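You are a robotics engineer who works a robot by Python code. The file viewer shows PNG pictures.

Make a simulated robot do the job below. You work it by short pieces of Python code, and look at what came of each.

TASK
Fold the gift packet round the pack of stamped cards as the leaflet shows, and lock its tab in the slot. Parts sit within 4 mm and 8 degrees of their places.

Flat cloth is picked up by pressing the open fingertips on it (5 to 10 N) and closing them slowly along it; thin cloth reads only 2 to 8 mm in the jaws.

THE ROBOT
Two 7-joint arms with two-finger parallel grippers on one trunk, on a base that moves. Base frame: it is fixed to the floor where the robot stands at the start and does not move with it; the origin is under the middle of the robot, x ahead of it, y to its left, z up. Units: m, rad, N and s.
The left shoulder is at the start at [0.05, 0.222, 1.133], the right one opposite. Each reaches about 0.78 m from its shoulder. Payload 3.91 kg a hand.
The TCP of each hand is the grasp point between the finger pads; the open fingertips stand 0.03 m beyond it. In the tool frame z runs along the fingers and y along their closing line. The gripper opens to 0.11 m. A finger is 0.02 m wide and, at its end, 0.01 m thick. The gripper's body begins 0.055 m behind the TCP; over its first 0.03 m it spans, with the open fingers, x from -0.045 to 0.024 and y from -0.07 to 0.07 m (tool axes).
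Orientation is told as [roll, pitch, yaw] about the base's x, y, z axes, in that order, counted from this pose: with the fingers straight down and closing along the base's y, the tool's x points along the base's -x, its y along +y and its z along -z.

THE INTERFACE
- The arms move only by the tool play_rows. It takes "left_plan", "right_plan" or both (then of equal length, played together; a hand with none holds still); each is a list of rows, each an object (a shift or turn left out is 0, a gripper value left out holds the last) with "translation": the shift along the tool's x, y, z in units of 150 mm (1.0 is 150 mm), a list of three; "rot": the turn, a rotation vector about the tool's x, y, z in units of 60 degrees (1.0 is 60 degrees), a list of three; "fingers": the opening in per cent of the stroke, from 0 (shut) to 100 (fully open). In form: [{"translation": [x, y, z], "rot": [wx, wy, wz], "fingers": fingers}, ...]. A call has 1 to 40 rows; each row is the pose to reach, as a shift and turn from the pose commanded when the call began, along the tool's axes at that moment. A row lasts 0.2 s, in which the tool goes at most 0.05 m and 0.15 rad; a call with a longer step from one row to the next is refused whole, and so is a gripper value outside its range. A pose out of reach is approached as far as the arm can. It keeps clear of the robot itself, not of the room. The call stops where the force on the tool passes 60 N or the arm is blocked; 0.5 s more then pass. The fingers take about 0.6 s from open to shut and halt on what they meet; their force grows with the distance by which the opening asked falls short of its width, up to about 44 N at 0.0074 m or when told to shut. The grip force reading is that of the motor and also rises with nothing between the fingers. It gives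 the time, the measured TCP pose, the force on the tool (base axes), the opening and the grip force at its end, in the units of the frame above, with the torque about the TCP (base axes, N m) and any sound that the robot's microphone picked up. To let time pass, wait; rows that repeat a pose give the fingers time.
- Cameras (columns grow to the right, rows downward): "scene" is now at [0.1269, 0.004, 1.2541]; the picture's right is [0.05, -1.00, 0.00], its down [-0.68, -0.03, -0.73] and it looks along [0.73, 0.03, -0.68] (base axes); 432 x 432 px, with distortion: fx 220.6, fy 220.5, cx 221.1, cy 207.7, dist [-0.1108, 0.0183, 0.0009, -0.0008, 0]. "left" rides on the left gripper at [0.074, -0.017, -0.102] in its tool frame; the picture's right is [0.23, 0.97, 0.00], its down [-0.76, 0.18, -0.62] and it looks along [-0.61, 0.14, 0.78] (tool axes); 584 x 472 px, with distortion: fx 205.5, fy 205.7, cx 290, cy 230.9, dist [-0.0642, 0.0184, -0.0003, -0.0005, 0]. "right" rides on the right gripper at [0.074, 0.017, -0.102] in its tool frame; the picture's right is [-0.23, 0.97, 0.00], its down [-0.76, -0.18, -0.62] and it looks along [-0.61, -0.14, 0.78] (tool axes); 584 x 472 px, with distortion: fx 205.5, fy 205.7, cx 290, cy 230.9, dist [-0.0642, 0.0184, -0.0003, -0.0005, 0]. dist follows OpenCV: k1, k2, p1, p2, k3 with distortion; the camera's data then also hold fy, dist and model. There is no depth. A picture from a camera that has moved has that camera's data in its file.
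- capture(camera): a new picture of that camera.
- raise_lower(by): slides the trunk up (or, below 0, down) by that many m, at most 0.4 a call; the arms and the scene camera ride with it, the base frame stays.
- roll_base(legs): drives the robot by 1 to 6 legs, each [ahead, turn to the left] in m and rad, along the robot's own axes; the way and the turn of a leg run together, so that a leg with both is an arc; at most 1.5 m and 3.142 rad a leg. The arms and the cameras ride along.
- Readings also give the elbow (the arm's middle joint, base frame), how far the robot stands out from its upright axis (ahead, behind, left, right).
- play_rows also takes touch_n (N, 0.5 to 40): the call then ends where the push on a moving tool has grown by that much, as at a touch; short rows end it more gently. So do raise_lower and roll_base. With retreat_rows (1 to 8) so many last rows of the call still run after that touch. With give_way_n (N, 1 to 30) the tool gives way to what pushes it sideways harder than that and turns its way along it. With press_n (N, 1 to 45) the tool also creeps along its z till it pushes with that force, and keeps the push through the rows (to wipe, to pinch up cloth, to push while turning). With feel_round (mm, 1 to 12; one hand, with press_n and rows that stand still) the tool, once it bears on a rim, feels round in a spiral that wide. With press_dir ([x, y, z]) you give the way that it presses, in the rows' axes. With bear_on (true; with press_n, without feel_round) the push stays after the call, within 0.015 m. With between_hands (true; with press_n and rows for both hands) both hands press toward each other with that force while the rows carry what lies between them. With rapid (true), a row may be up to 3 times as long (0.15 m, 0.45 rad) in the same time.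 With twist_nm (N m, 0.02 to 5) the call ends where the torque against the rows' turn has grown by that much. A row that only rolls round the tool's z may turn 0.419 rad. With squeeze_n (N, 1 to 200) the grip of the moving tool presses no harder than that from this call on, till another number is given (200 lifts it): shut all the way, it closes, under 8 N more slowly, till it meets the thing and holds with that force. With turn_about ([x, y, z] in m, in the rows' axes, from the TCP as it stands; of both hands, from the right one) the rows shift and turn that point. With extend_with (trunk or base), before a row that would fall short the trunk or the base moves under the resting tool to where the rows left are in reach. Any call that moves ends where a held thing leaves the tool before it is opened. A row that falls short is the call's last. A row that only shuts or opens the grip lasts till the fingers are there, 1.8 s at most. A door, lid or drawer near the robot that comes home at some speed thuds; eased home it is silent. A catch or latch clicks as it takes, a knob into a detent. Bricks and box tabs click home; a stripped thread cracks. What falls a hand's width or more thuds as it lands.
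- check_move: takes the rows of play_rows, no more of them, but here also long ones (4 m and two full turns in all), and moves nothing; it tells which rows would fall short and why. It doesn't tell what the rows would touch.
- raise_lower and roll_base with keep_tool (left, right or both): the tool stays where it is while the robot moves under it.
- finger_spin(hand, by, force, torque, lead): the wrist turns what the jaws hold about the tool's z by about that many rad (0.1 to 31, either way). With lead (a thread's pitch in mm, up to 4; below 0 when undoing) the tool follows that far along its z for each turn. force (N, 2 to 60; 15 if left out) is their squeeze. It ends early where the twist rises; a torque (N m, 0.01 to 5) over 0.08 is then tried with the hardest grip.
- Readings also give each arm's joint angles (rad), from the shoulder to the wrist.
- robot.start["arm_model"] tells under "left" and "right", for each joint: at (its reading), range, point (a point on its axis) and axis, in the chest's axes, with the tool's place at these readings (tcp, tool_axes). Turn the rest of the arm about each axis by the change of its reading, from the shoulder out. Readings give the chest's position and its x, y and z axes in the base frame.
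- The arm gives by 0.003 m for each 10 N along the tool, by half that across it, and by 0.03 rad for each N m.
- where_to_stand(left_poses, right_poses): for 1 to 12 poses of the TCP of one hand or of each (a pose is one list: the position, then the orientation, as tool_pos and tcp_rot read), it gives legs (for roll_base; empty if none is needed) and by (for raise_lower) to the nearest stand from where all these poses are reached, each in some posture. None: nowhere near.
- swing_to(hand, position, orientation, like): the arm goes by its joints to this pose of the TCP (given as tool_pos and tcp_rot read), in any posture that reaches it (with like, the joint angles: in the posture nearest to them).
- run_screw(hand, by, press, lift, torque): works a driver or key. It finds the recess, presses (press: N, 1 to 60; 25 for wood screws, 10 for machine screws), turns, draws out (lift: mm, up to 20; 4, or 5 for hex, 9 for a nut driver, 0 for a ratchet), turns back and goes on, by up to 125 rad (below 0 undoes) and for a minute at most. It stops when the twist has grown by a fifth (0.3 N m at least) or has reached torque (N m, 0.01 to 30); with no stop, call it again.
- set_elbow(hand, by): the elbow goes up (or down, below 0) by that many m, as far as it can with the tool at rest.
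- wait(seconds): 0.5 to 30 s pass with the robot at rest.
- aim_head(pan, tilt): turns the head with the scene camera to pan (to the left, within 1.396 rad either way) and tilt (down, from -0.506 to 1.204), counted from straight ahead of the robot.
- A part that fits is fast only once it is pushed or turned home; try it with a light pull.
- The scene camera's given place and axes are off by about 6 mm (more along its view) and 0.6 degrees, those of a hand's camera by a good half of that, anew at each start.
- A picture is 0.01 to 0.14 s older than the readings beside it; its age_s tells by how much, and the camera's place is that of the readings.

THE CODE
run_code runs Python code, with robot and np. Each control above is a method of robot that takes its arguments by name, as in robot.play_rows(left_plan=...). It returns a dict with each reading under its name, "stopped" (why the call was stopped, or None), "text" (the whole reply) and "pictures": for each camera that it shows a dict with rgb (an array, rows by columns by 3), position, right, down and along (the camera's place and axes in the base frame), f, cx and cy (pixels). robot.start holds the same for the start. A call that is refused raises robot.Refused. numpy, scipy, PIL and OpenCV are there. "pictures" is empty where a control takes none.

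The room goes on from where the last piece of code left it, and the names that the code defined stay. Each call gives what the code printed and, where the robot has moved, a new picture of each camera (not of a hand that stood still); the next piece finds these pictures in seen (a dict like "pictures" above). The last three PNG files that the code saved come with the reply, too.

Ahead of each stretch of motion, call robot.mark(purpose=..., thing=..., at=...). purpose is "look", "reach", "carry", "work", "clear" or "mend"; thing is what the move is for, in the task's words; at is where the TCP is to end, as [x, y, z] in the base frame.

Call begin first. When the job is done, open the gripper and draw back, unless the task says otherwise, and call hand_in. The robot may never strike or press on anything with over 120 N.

Request:
begin()

```text
The code runs in /workdir/runs/start0.
clock: 0.0
left_tool_pos: [0.4912, 0.2567, 1.0763]
left_tcp_rot: [0.0, 0.0, 0.002]
left_contact_force: [0.1, 0.2, -0.6]
left_moment: [-0.02, -0.02, -0.02]
left_gripper_width: 0.1101
left_gripper_force: 0.0
left_joint angles: [1.866, 0.791, -1.573, 1.464, -1.384, 1.798, -2.447]
left_elbow: [0.2644, 0.4192, 1.1961]
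right_tool_pos: [0.3093, -0.1459, 1.0688]
right_tcp_rot: [0.001, -0.001, -0.001]
right_contact_force: [0.7, -0.4, 0.1]
right_moment: [0.02, -0.01, 0.04]
right_gripper_width: 0.1099
right_gripper_force: 0.1
right_joint angles: [1.637, 0.756, -1.147, 2.213, -1.237, 1.911, -1.616]
right_elbow: [0.28, -0.4109, 1.1533]
trunk travel left (down, up): [-0.375, 0.107]
robot x, y, heading: [0.0008, -0.002, -0.005]
stands out: [0.539, 0.293, 0.482, 0.481]
chest position: [-0.0006, -0.0001, 1.1331]
chest axes: [[1.0, 0.0, 0.0], [0.0, 1.0, 0.0], [0.0, 0.0, 1.0]]
head pan, tilt: [0.047, 0.752]
at 0 s; pictures: scene, right, left
```

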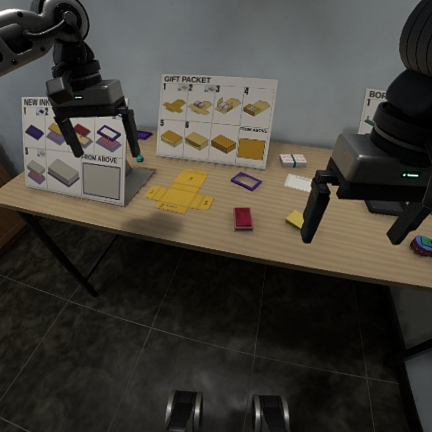

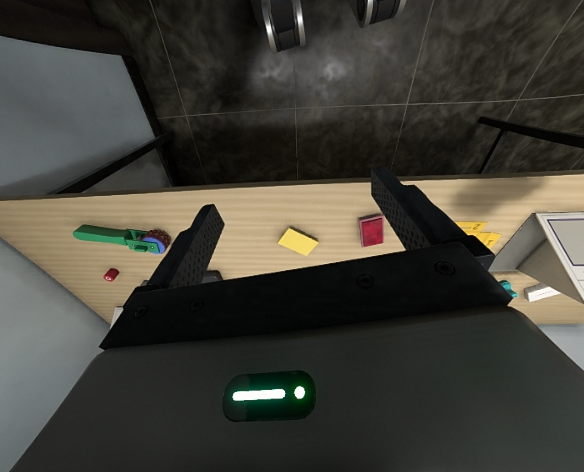

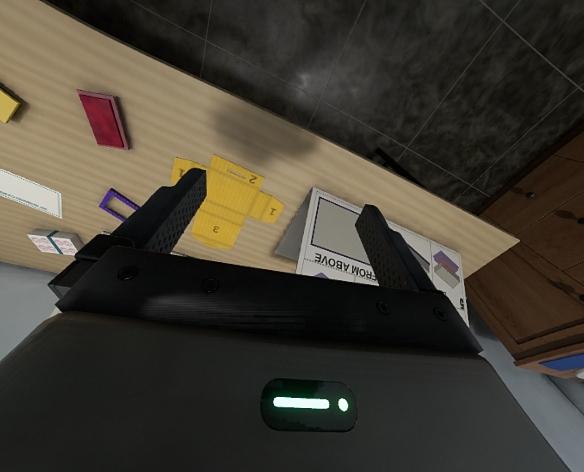

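```python
import cv2
from PIL import Image
print(robot.start.keys())
P=robot.start['pictures']
for k,v in P.items():
    print(k,{a:(b if a!='rgb' else b.shape) for a,b in v.items()})
def crop(img,box,s,name):
    x0,y0,x1,y1=box
    im=cv2.resize(img[y0:y1,x0:x1],None,fx=s,fy=s,interpolation=cv2.INTER_CUBIC)
    Image.fromarray(im).save(name)
crop(P['scene']['rgb'],(145,65,290,180),8,'a.png')
crop(P['scene']['rgb'],(130,135,340,245),6,'b.png')
crop(P['left']['rgb'],(0,80,320,280),4,'c.png')
print(robot.start['arm_model'])
```

```text
dict_keys(['stopped', 'text', 'clock', 'left_tool_pos', 'left_tcp_rot', 'left_contact_force', 'left_moment', 'left_gripper_width', 'left_gripper_force', 'left_joint angles', 'left_elbow', 'right_tool_pos', 'right_tcp_rot', 'right_contact_force', 'right_moment', 'right_gripper_width', 'right_gripper_force', 'right_joint angles', 'right_elbow', 'trunk travel left (down, up)', 'robot x, y, heading', 'stands out', 'chest position', 'chest axes', 'head pan, tilt', 'pictures', 'arm_model'])
scene {'position': array([0.1269, 0.004 , 1.2541]), 'right': array([ 0.0468, -0.9989,  0.    ]), 'down': array([-0.6832, -0.032 , -0.7296]), 'along': array([ 0.7288,  0.0341, -0.6839]), 'f': 220.6, 'cx': 221.1, 'cy': 207.7, 'fy': 220.5, 'dist': array([-0.1108,  0.0183,  0.0009, -0.0008,  0.    ]), 'model': 'radial', 'age_s': 0.034, 'rgb': (432, 432, 3)}
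right {'position': array([ 0.234 , -0.1289,  1.1713]), 'right': array([2.277e-01, 9.737e-01, 1.000e-04]), 'down': array([ 0.7615, -0.1782,  0.6232]), 'along': array([ 0.6069, -0.1418, -0.7821]), 'f': 205.5, 'cx': 290.0, 'cy': 230.9, 'fy': 205.7, 'dist': array([-0.0642,  0.0184, -0.0003, -0.0005,  0.    ]), 'model': 'radial', 'age_s': 0.021, 'rgb': (472, 584, 3)}
left {'position': array([0.418 , 0.239 , 1.1772]), 'right': array([-2.288e-01,  9.734e-01, -8.000e-04]), 'down': array([0.7614, 0.1793, 0.623 ]), 'along': array([ 0.6066,  0.1419, -0.7822]), 'f': 205.5, 'cx': 290.0, 'cy': 230.9, 'fy': 205.7, 'dist': array([-0.0642,  0.0184, -0.0003, -0.0005,  0.    ]), 'model': 'radial', 'age_s': 0.018, 'rgb': (472, 584, 3)}
{'left': {'at': [1.86523, 0.79133, -1.57184, 1.46363, -1.38474, 1.79839, -2.44713], 'range': [[-1.15192, 2.96706], [-0.40143, 2.56563], [-2.56563, 2.56563], [0.03491, 2.51327], [-2.86234, 2.86234], [-2.00713, 2.00713], [-3.00197, 3.00197]], 'point': [[0.05, 0.1578, 0.0], [0.05, 0.2222, 0.0], [0.1101, 0.2857, 0.0182], [0.2638, 0.4199, 0.0648], [0.3448, 0.3781, 0.0893], [0.4914, 0.2561, 0.1335], [0.4915, 0.2561, 0.0785]], 'axis': [[0.0, -1.0, 0.0], [-0.2902, 0.0, 0.957], [-0.6727, -0.7113, -0.204], [0.2895, 0.0007, -0.9572], [-0.7489, 0.6229, -0.2261], [0.6393, 0.7689, 0.0006], [-0.0007, -0.0002, 1.0]], 'slides': [False, False, False, False, False, False, False], 'tcp': [0.4916, 0.2561, -0.0565], 'tool_axes': [[-1.0, -0.0009, -0.0007], [-0.0009, 1.0, 0.0002], [0.0007, 0.0002, -1.0]]}, 'right': {'at': [1.63677, 0.7566, -1.14651, 2.21325, -1.23674, 1.91026, -1.61652], 'range': [[-1.15192, 2.96706], [-0.40143, 2.56563], [-2.56563, 2.56563], [0.03491, 2.51327], [-2.86234, 2.86234], [-2.00713, 2.00713], [-3.00197, 3.00197]], 'point': [[0.05, -0.1578, 0.0], [0.05, -0.2222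, 0.0], [0.1148, -0.2835, 0.0043], [0.2779, -0.4133, 0.0233], [0.3006, -0.3295, 0.0602], [0.3091, -0.1451, 0.1254], [0.3091, -0.1451, 0.0704]], 'axis': [[0.0, -1.0, 0.0], [0.0659, 0.0, -0.9978], [0.7256, -0.6864, 0.0479], [-0.342, -0.2993, 0.8908], [0.0433, 0.9419, 0.3331], [-0.9989, 0.0459, 0.0], [0.0, 0.0001, -1.0]], 'slides': [False, False, False, False, False, False, False], 'tcp': [0.3091, -0.145, -0.0646], 'tool_axes': [[-1.0, 0.0002, 0.0], [0.0002, 1.0, 0.0001], [0.0, 0.0001, -1.0]]}}
at 0 s; pictures: a.png, b.png, c.png
```

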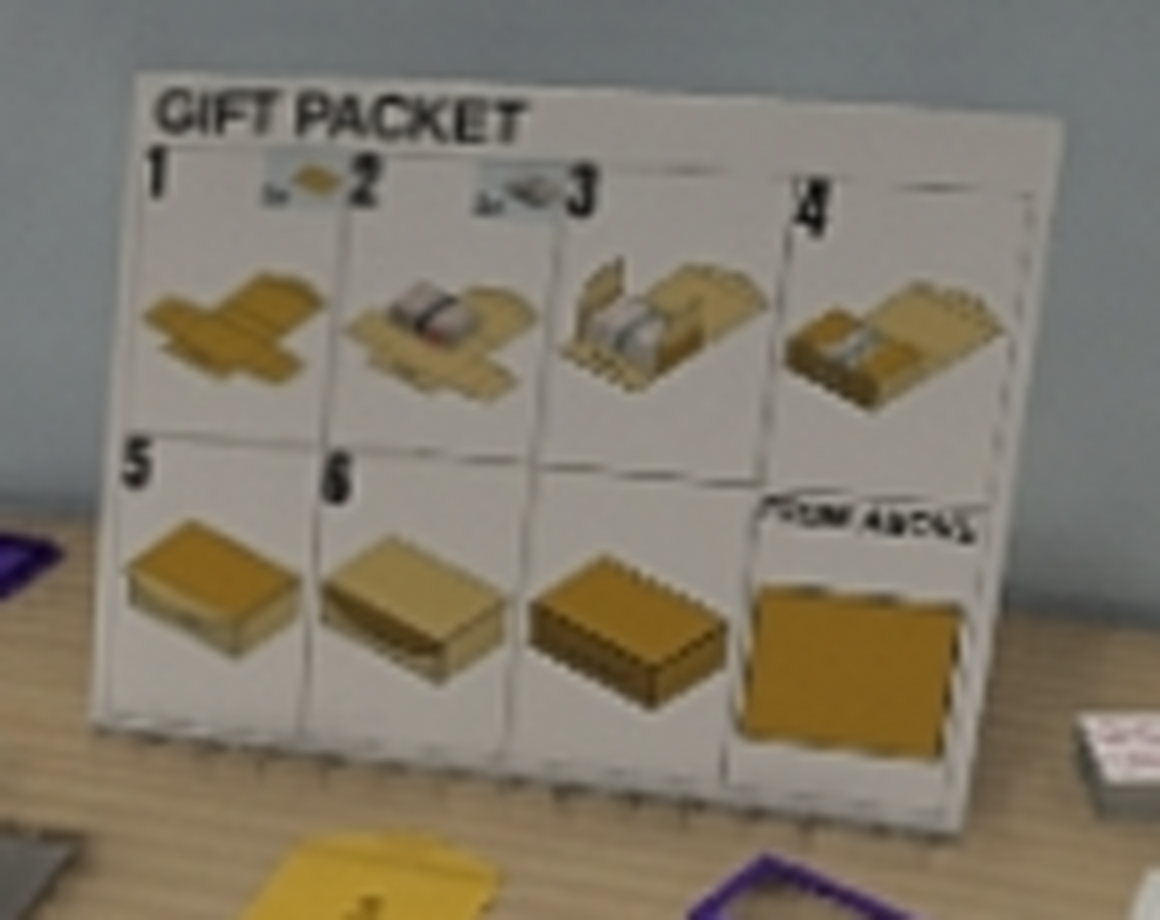

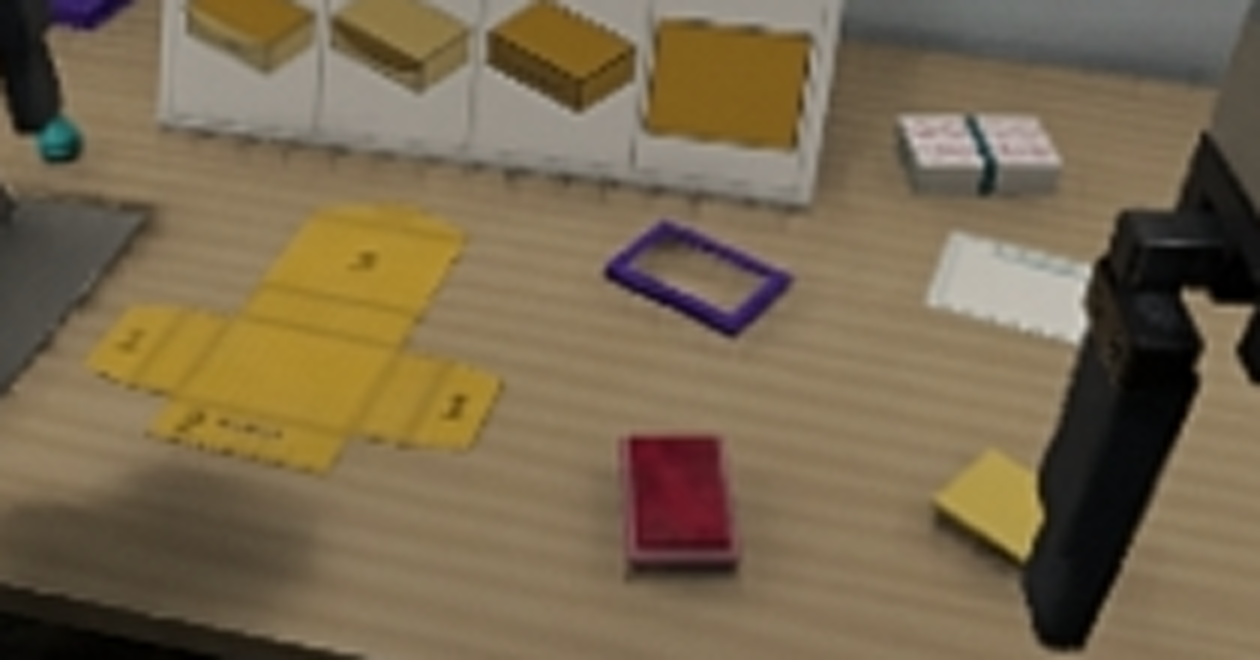

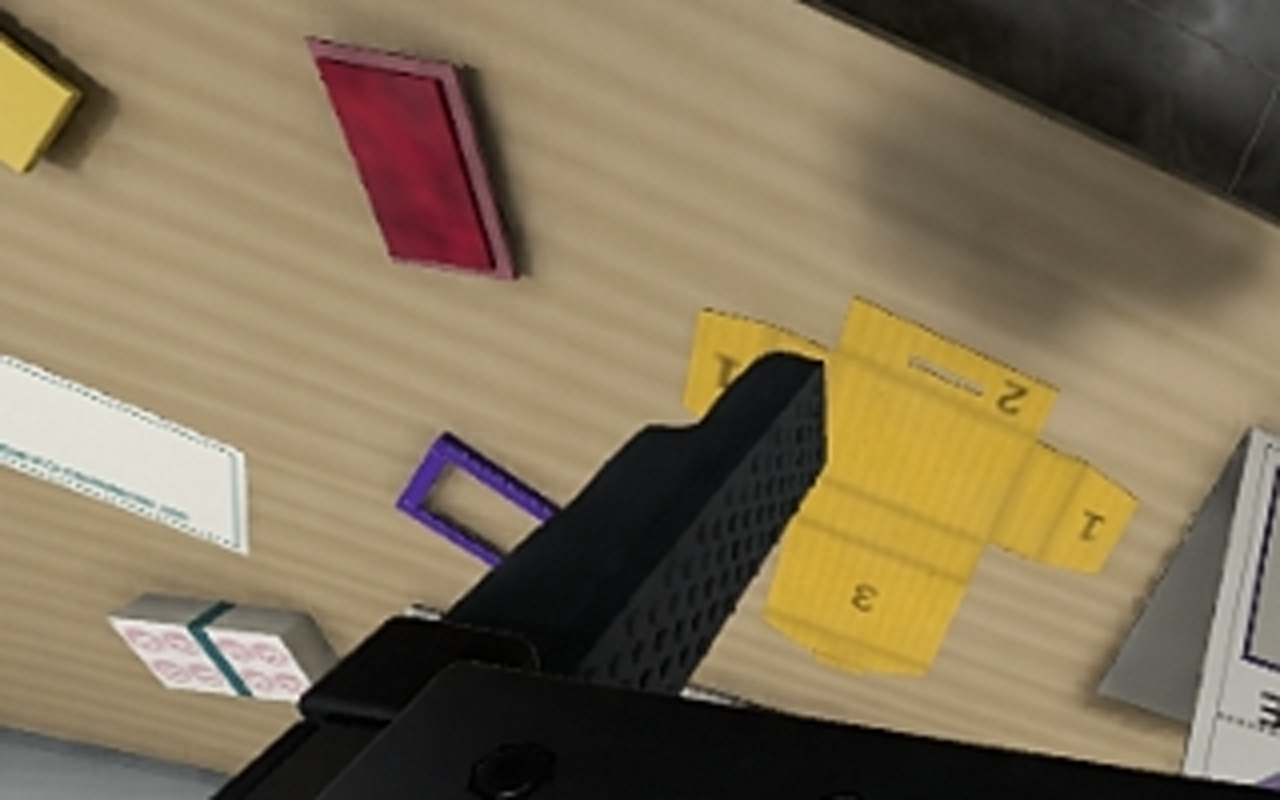

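```python
from scipy.spatial.transform import Rotation as Rot
def Kd(c):
    K=np.array([[c['f'],0,c['cx']],[0,c.get('fy',c['f']),c['cy']],[0,0,1.]])
    return K,np.array(c['dist'],float)
def Rc(c):
    R=np.array([c['right'],c['down'],c['along']],float).T
    u,s,vt=np.linalg.svd(R); return u@vt
def ray(c,uv):
    K,d=Kd(c)
    p=cv2.undistortPointsIter(np.array(uv,float).reshape(-1,1,2),K,d,None,None,(3,100,1e-10)).reshape(-1,2)
    v=np.c_[p,np.ones(len(p))]@Rc(c).T
    return v/np.linalg.norm(v,axis=1,keepdims=True)
def onz(c,uv,z):
    v=ray(c,uv); o=np.array(c['position'])
    return o+v*((z-o[2])/v[:,2])[:,None]
def proj(c,X):
    K,d=Kd(c); X=np.array(X,float).reshape(-1,3)
    Xc=(X-np.array(c['position']))@Rc(c)
    return cv2.projectPoints(Xc,np.zeros(3),np.zeros(3),K,d)[0].reshape(-1,2)
def tri(obs):
    A=np.zeros((3,3));b=np.zeros(3);L=[]
    for c,uv in obs:
        v=ray(c,uv)[0];M=np.eye(3)-np.outer(v,v);A+=M;b+=M@c['position'];L.append((M,c['position']))
    X=np.linalg.solve(A,b)
    return X,[np.linalg.norm(M@(X-o)) for M,o in L]
def avg(cam,n=6):
    ims=[]
    for i in range(n):
        r=robot.capture(camera=cam); c=r['pictures'][cam]; ims.append(c['rgb'].astype(float))
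    c=dict(c); c['rgb']=np.clip(np.mean(ims,0),0,255).astype(np.uint8)
    return c
S0=avg('scene');L0=avg('left');R0=avg('right')
def cu(box,s,pt): return [box[0]+(pt[0]+.5)/s-.5, box[1]+(pt[1]+.5)/s-.5]
bs=(130,135);bl=(0,80)
pairs={'frontR':((328,473),(857,297)),'frontL':((148,433),(1060,391)),'flapL_near':((87,367),(1140,500)),'flapL_far':((135,307),(1100,573)),'flapR_near':((470,450),(703,309)),'lidR':((468,235),(766,620)),'lidL':((315,213),(925,675)),
'packTL':((897,117),(300,702)),'packTR':((1035,115),(168,690)),'packNR':((1061,163),(108,615))}
for k,(a,b) in pairs.items():
    X,e=tri([(S0,cu(bs,6,a)),(L0,cu(bl,4,b))]);print(k,X.round(4),np.round(e,4))
crop(S0['rgb'],(145,65,290,180),8,'a.png')
crop(L0['rgb'],(160,140,300,260),9,'b.png')
crop(S0['rgb'],(0,0,432,432),3,'c.png')
```

```text
frontR [0.5647 0.1317 0.8129] [0.0034 0.0034]
frontL [0.589  0.2265 0.8125] [0.0036 0.0036]
flapL_near [0.6422 0.2761 0.8081] [0.0044 0.0044]
flapL_far [0.6943 0.2645 0.8077] [0.0045 0.0045]
flapR_near [0.5836 0.0647 0.8142] [0.0021 0.0021]
lidR [0.7659 0.0821 0.8133] [0.0017 0.0017]
lidL [0.7886 0.1762 0.8121] [0.0008 0.0008]
packTL [ 0.8521 -0.1753  0.8546] [0.0017 0.0017]
packTR [ 0.8796 -0.2694  0.8426] [0.0004 0.0004]
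packNR [ 0.821  -0.2714  0.8424] [0.0011 0.0011]
at 0 s; pictures: a.png, b.png, c.png
```

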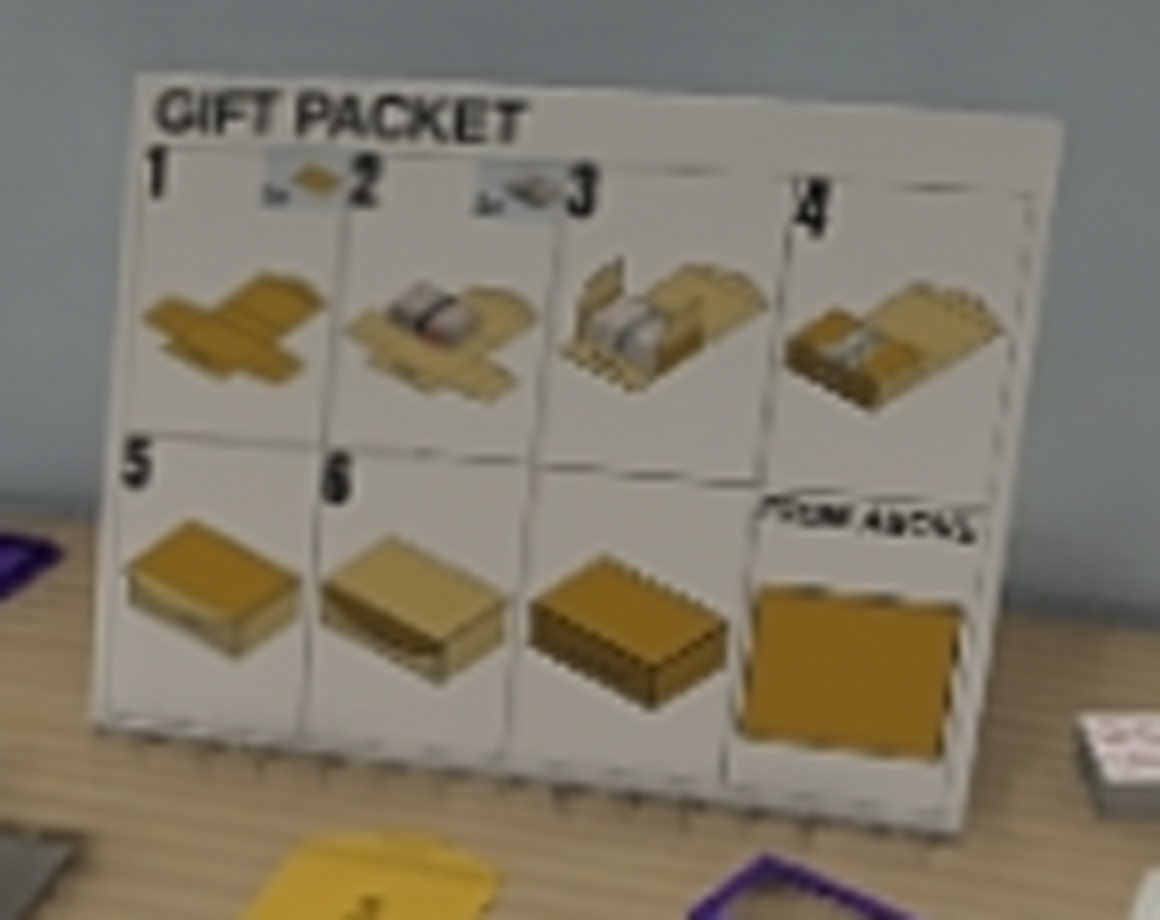

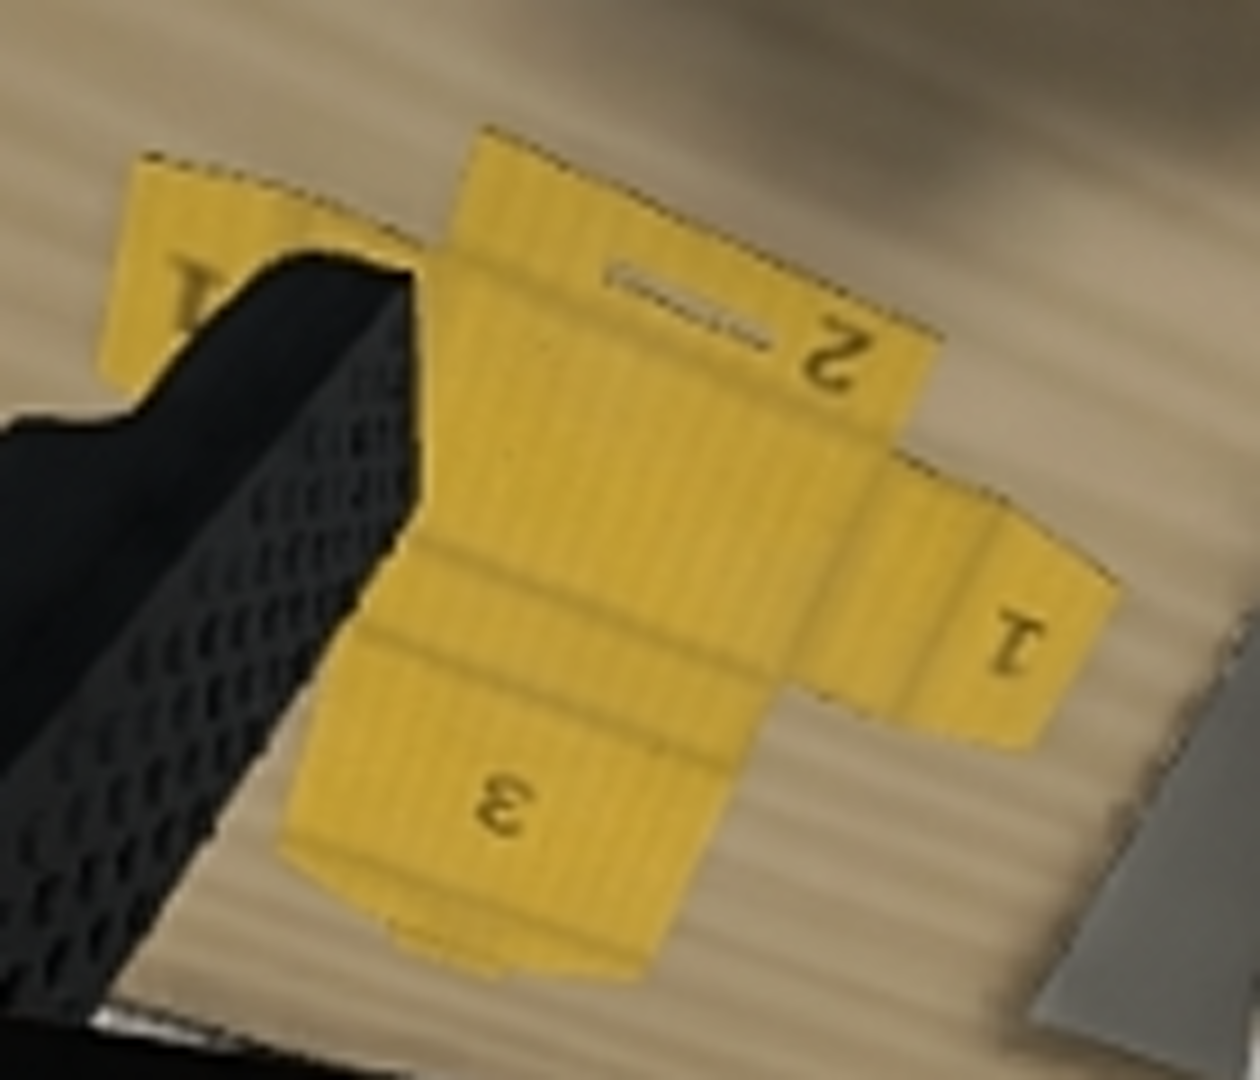

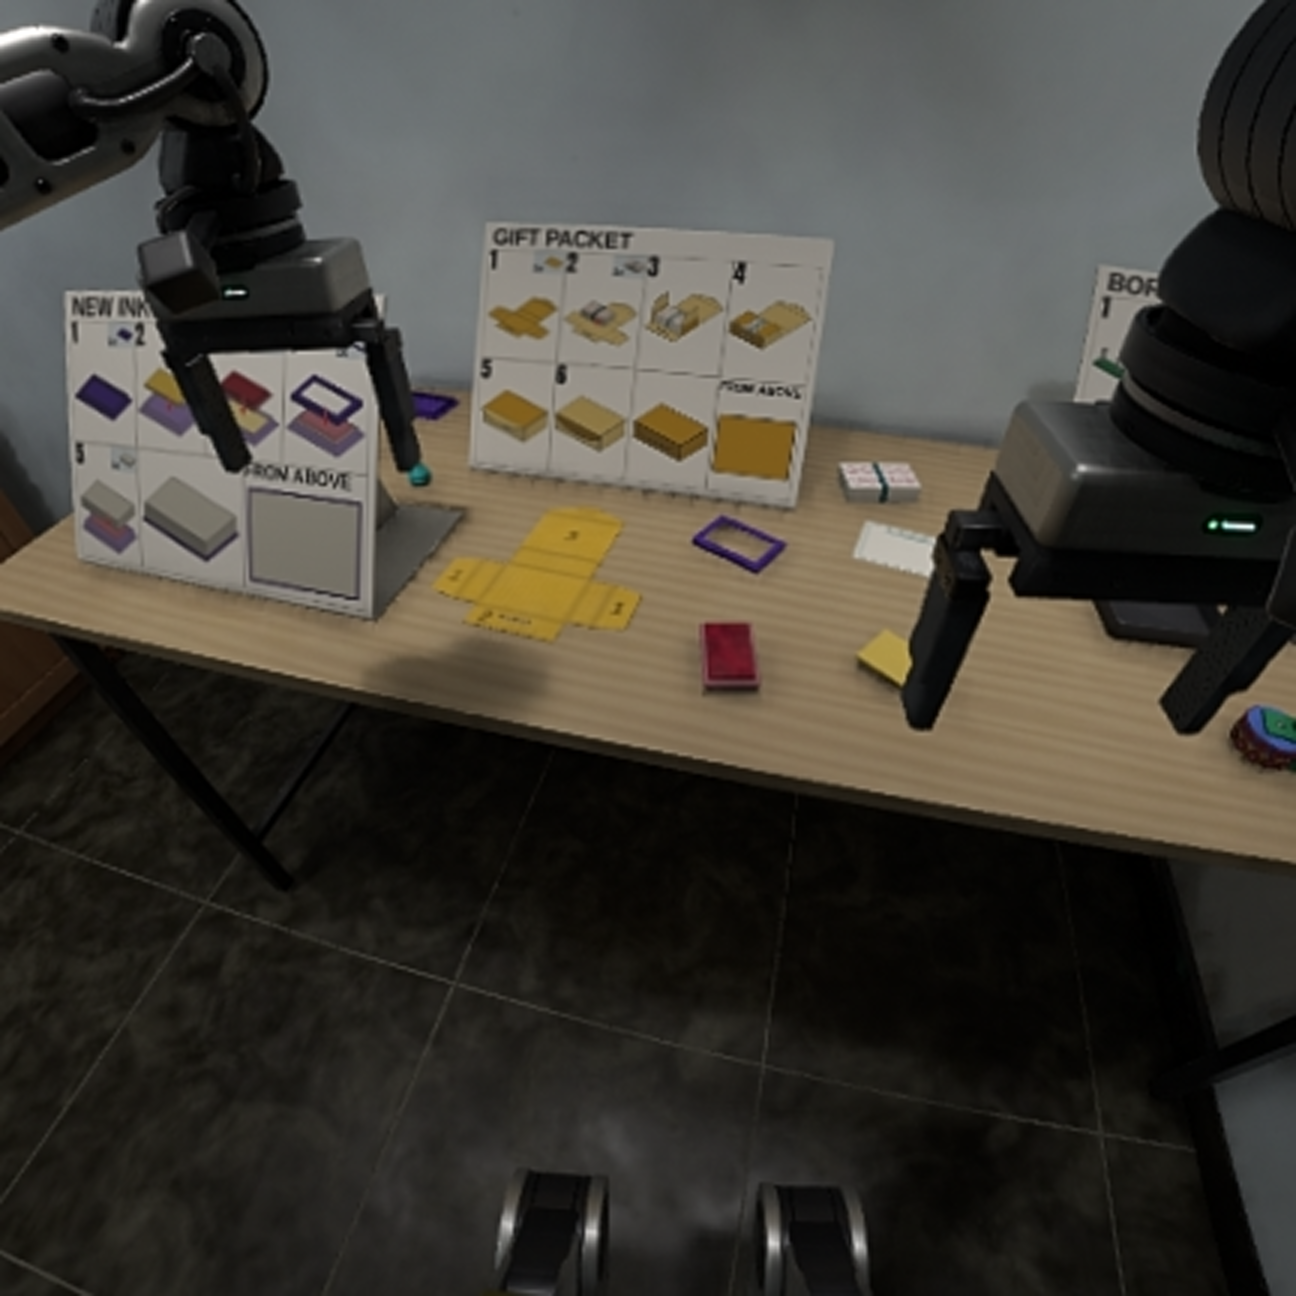

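```python
def ortho(c,x0,x1,y0,y1,z,res,name=None,grid=0.05,gain=1.0):
    xs=np.arange(x1,x0,-res);ys=np.arange(y1,y0,-res)
    X,Y=np.meshgrid(xs,ys,indexing='ij')
    Pw=np.c_[X.ravel(),Y.ravel(),np.full(X.size,z)]
    Xc=(Pw-np.array(c['position']))@Rc(c)
    K,d=Kd(c)
    zc=np.maximum(Xc[:,2],1e-4);x=Xc[:,0]/zc;y=Xc[:,1]/zc;r2=x*x+y*y
    k=1+d[0]*r2+d[1]*r2*r2
    xd=x*k+2*d[2]*x*y+d[3]*(r2+2*x*x);yd=y*k+d[2]*(r2+2*y*y)+2*d[3]*x*y
    u=(K[0,0]*xd+K[0,2]);v=(K[1,1]*yd+K[1,2]);u[Xc[:,2]<0.005]=-100
    u=np.clip(u,-1000,3000);v=np.clip(v,-1000,3000)
    im=cv2.remap(c['rgb'],u.reshape(X.shape).astype(np.float32),v.reshape(X.shape).astype(np.float32),cv2.INTER_CUBIC)
    im=np.clip(im.astype(float)*gain,0,255).astype(np.uint8)
    if grid:
        for gx in np.arange(np.ceil(x0/grid)*grid,x1,grid):
            r=int(round((x1-gx)/res));o=im.copy();cv2.line(o,(0,r),(im.shape[1],r),(0,0,255),1);im=cv2.addWeighted(im,.7,o,.3,0);cv2.putText(im,'%.3f'%gx,(2,r-2),0,.45,(0,0,255),1)
        for gy in np.arange(np.ceil(y0/grid)*grid,y1,grid):
            r=int(round((y1-gy)/res));o=im.copy();cv2.line(o,(r,0),(r,im.shape[0]),(0,0,255),1);im=cv2.addWeighted(im,.7,o,.3,0);cv2.putText(im,'%.3f'%gy,(r+2,12),0,.45,(0,0,255),1)
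    if name: Image.fromarray(im).save(name)
    return im
ortho(S0,0.3,1.1,-0.5,0.7,0.812,0.001,'a.png',0.1,1.3);
ortho(L0,0.5,0.85,0.0,0.35,0.812,0.00033,'b.png',0.05);
ortho(R0,0.3,1.1,-0.5,0.7,0.812,0.001,'c.png',0.1);
```

```text
at 0 s; pictures: a.png, b.png, c.png
```

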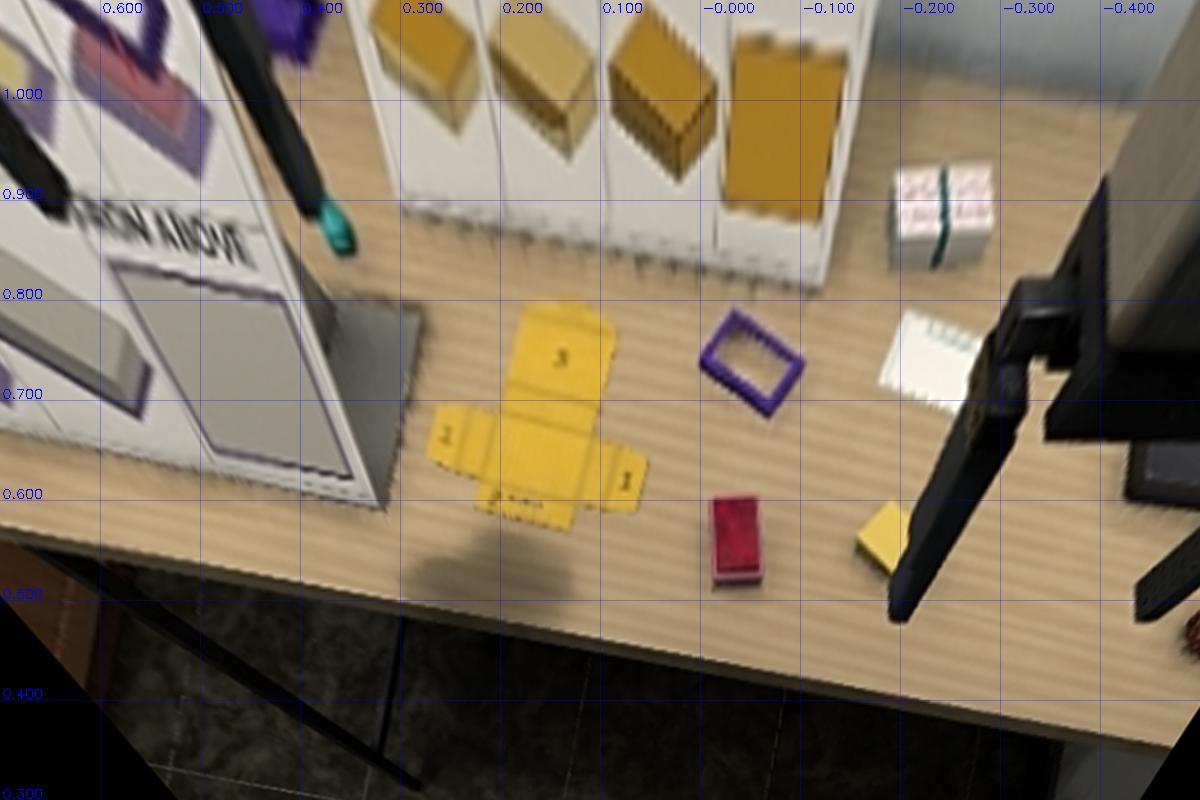

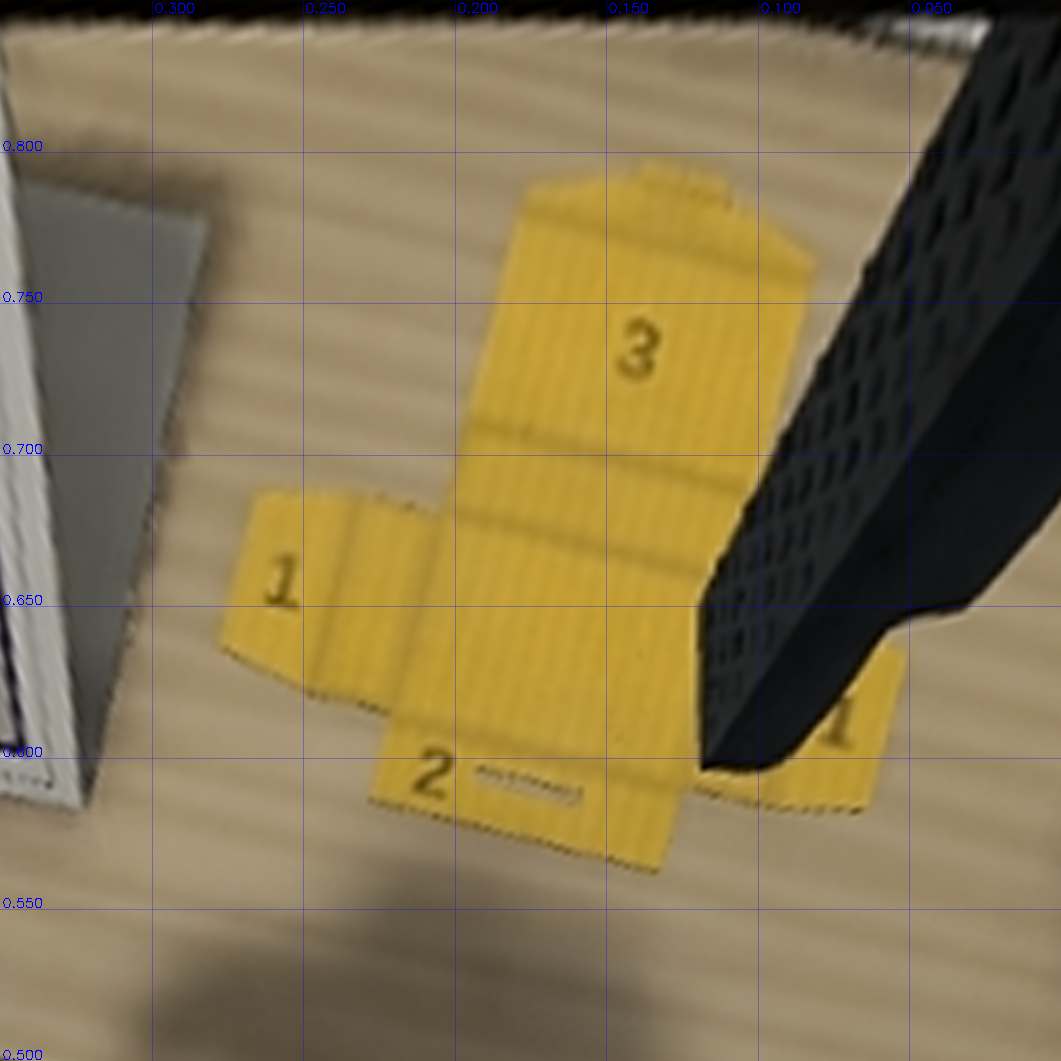

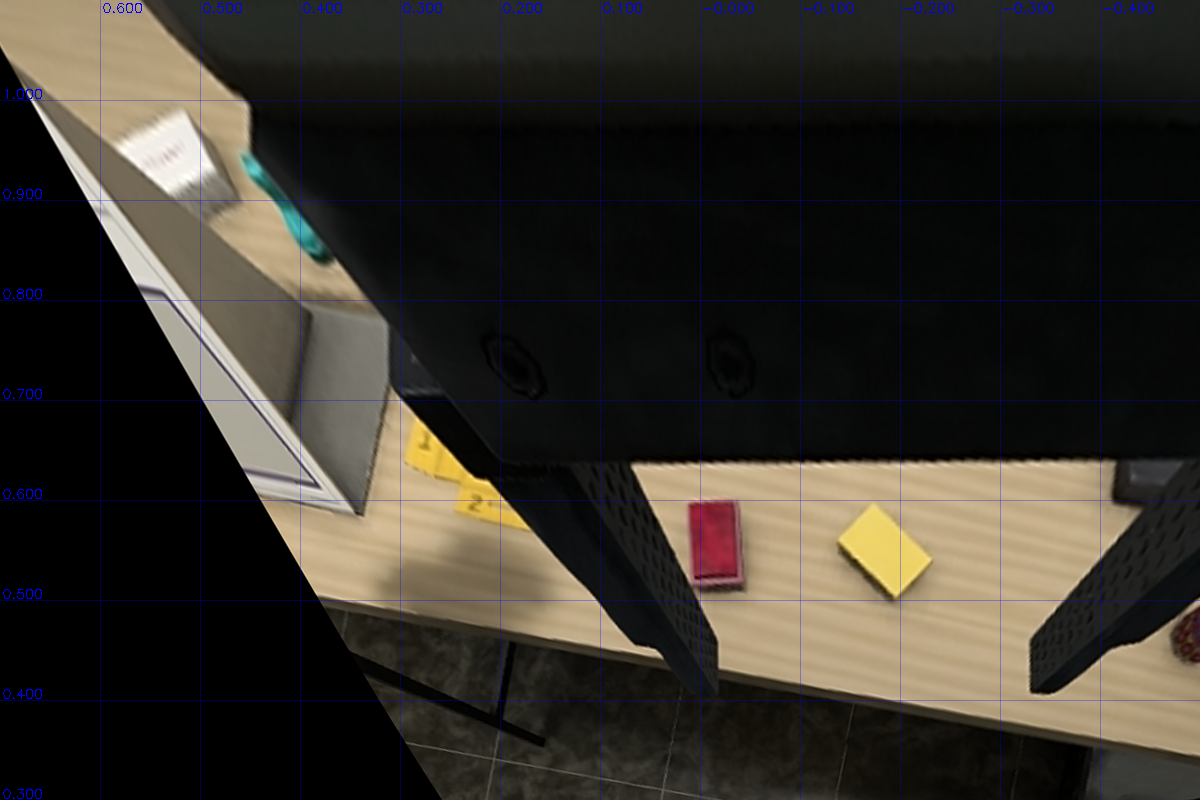

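```python
def s3(p): return cu((0,0),3,p)
# leaflet tops: intersect rays with vertical lines
for nm,p,xy in [('ink TR',(385,296),(0.685,0.30)),('gift TL',(487,223),(0.98,0.28)),('gift TR',(834,240),(0.90,-0.14))]:
    v=ray(S0,s3(p))[0];o=S0['position']
    for z in (1.0,1.03,1.06,1.09,1.12):
        print(nm,(o+v*(z-o[2])/v[2]).round(3))
print(onz(S0,[s3((570,1175)),s3((810,1185))],0.1))
print(robot.where_to_stand(left_poses=[[0.64,0.165,0.87,0,0,-0.23],[0.76,0.14,0.845,0,0,-0.23]],right_poses=[[0.85,-0.23,0.845,0,0,1.57],[0.64,0.165,0.845,0,0,1.34]]))
print(robot.where_to_stand(right_poses=[[0.85,-0.23,0.845,0,0,1.57],[0.64,0.165,0.845,0,0,1.34]]))
print(robot.where_to_stand(right_poses=[[0.85,-0.23,0.845,0,0,0],[0.64,0.165,0.845,0,0,-.23]]))
crop(R0['rgb'],(440,190,584,340),7,'a.png')
crop(L0['rgb'],(10,215,110,275),10,'b.png')
crop(S0['rgb'],(270,145,320,175),20,'c.png')
```

```text
ink TR [1.018 0.417 1.   ]
ink TR [0.913 0.368 1.03 ]
ink TR [0.808 0.32  1.06 ]
ink TR [0.702 0.271 1.09 ]
ink TR [0.597 0.222 1.12 ]
gift TL [1.472 0.396 1.   ]
gift TL [1.313 0.35  1.03 ]
gift TL [1.154 0.304 1.06 ]
gift TL [0.995 0.257 1.09 ]
gift TL [0.837 0.211 1.12 ]
gift TR [ 1.358 -0.225  1.   ]
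gift TR [ 1.213 -0.198  1.03 ]
gift TR [ 1.067 -0.171  1.06 ]
gift TR [ 0.922 -0.144  1.09 ]
gift TR [ 0.777 -0.117  1.12 ]
[[ 0.21714549  0.14061951  0.1       ]
 [ 0.2184072  -0.19688888  0.1       ]]
{'stopped': None, 'text': 'legs: [[0.0, 0.244], [0.3092, 0.0], [0.0, -0.244]]\nby: -0.1', 'legs': [[0.0, 0.244], [0.3092, 0.0], [0.0, -0.244]], 'by': -0.1, 'pictures': {}}
{'stopped': None, 'text': 'legs: [[0.3, 0.0], [0.0, 0.262]]\nby: -0.2', 'legs': [[0.3, 0.0], [0.0, 0.262]], 'by': -0.2, 'pictures': {}}
{'stopped': None, 'text': 'legs: [[0.3, 0.0], [0.0, 0.262]]\nby: -0.2', 'legs': [[0.3, 0.0], [0.0, 0.262]], 'by': -0.2, 'pictures': {}}
at 0 s; pictures: scene, a.png, b.png, c.png
```

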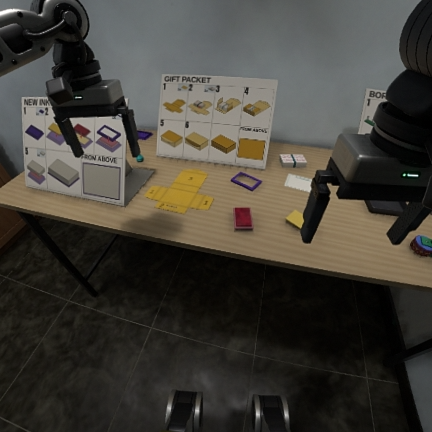

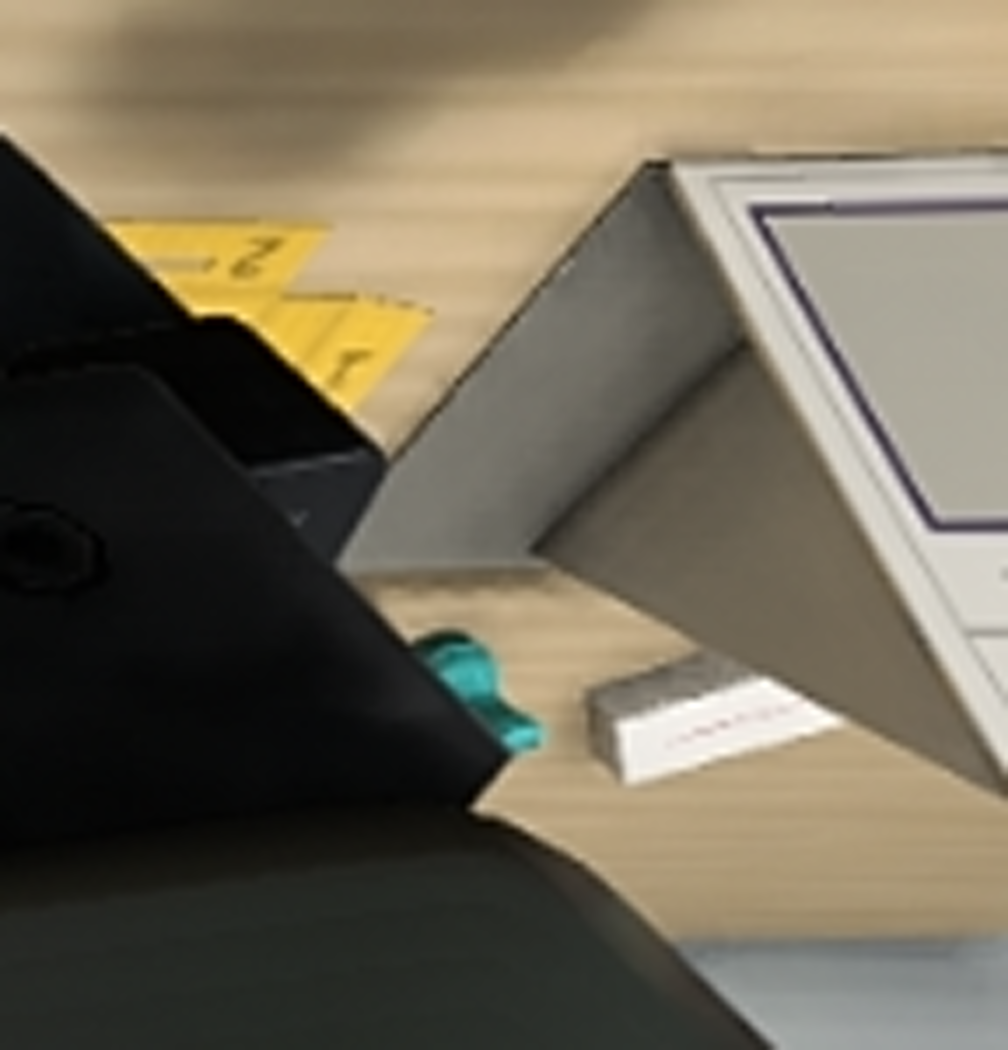

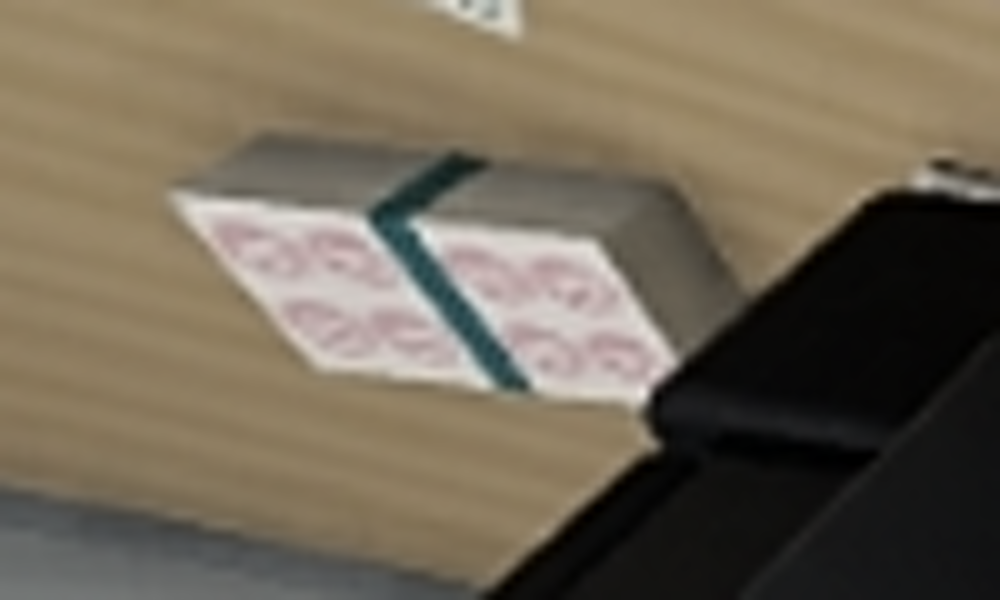

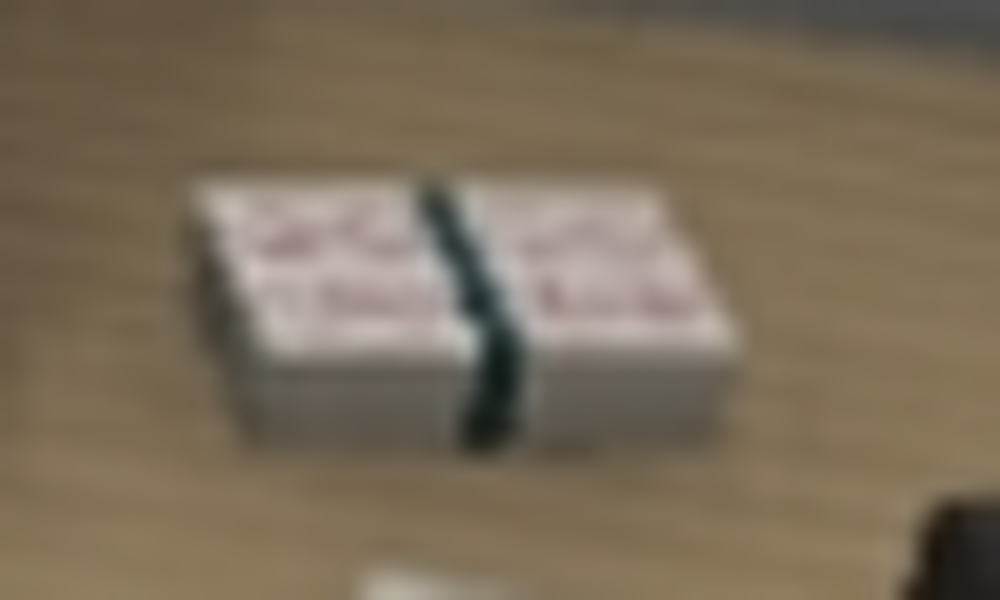

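```python
from scipy.spatial.transform import Slerp
from scipy.interpolate import PchipInterpolator
RZ0=np.diag([-1.,1,-1])
def rpy2R(r): return Rot.from_euler('xyz',r).as_matrix()@RZ0
def R2rpy(R): return Rot.from_matrix(R@RZ0).as_euler('xyz')
ST=dict(robot.start)
def upd(r):
    for k,v in r.items():
        if k not in('pictures',): ST[k]=v
    return r
def pose(h): return np.array(ST[h+'_tool_pos'],float),rpy2R(ST[h+'_tcp_rot'])
def show(r,hs=('left','right')):
    print('t',r.get('clock'),'stopped:',r.get('stopped'))
    for h in hs:
        if h+'_tool_pos' in r:
            print(h,r[h+'_tool_pos'],r[h+'_tcp_rot'],'F',r[h+'_contact_force'],'M',r[h+'_moment'],'w',r[h+'_gripper_width'],'g',r[h+'_gripper_force'],'el',r[h+'_elbow'],'q',r[h+'_joint angles'])
    for l in r['text'].split('\n'):
        if not l.startswith(('left_','right_','clock','trunk','robot x','stands','chest','head')): print('  >',l)
robot.mark(purpose='reach',thing='pack of stamped cards',at=[0.57,-0.095,1.07])
r=upd(robot.roll_base(legs=[[0.245,0.12]],keep_tool='left'))
print(r['text'])
```

```text
clock: 5.6
left_tool_pos: [0.4914, 0.2569, 1.0766]
left_tcp_rot: [0.001, -0.002, -0.001]
left_contact_force: [-0.1, 0.4, -0.5]
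left_moment: [-0.01, -0.04, 0.03]
left_gripper_width: 0.1101
left_gripper_force: 0.1
left_joint angles: [1.988, 1.098, -1.443, 2.36, -1.077, 1.773, -1.936]
left_elbow: [0.3751, 0.5122, 1.1989]
right_tool_pos: [0.569, -0.0928, 1.0683]
right_tcp_rot: [0.0, 0.001, 0.121]
right_contact_force: [-0.5, 2.2, 0.2]
right_moment: [0.01, -0.01, 0.0]
right_gripper_width: 0.1099
right_gripper_force: 0.0
right_joint angles: [1.632, 0.757, -1.148, 2.217, -1.243, 1.908, -1.616]
right_elbow: [0.5701, -0.3616, 1.1586]
trunk travel left (down, up): [-0.377, 0.106]
robot x, y, heading: [0.2448, 0.0186, 0.12]
stands out: [0.355, 0.293, 0.538, 0.482]
chest position: [0.244, 0.0152, 1.1343]
chest axes: [[0.9929, 0.1192, 0.0004], [-0.1192, 0.9929, 0.0001], [-0.0004, -0.0001, 1.0]]
head pan, tilt: [0.047, 0.752]
at 6 s; pictures: scene, right
```

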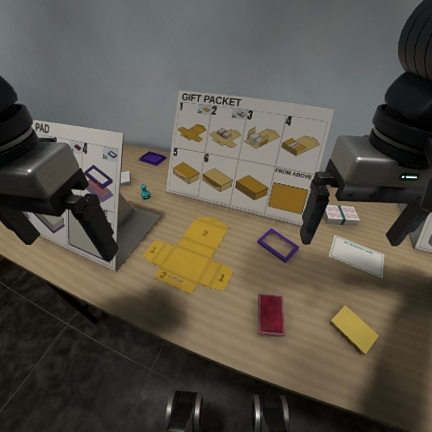

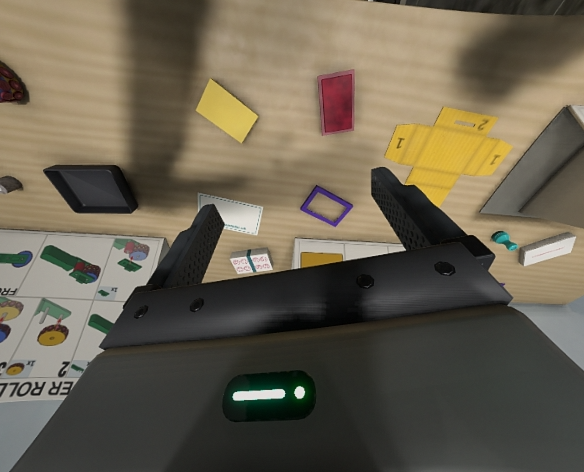

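```python
S1=avg('scene');R1=avg('right');L1=avg('left',3)
crop(S1['rgb'],(160,85,340,230),7,'a.png')
crop(S1['rgb'],(135,205,245,300),11,'b.png')
crop(R1['rgb'],(375,95,525,215),8,'c.png')
```

```text
at 6 s; pictures: a.png, b.png, c.png
```

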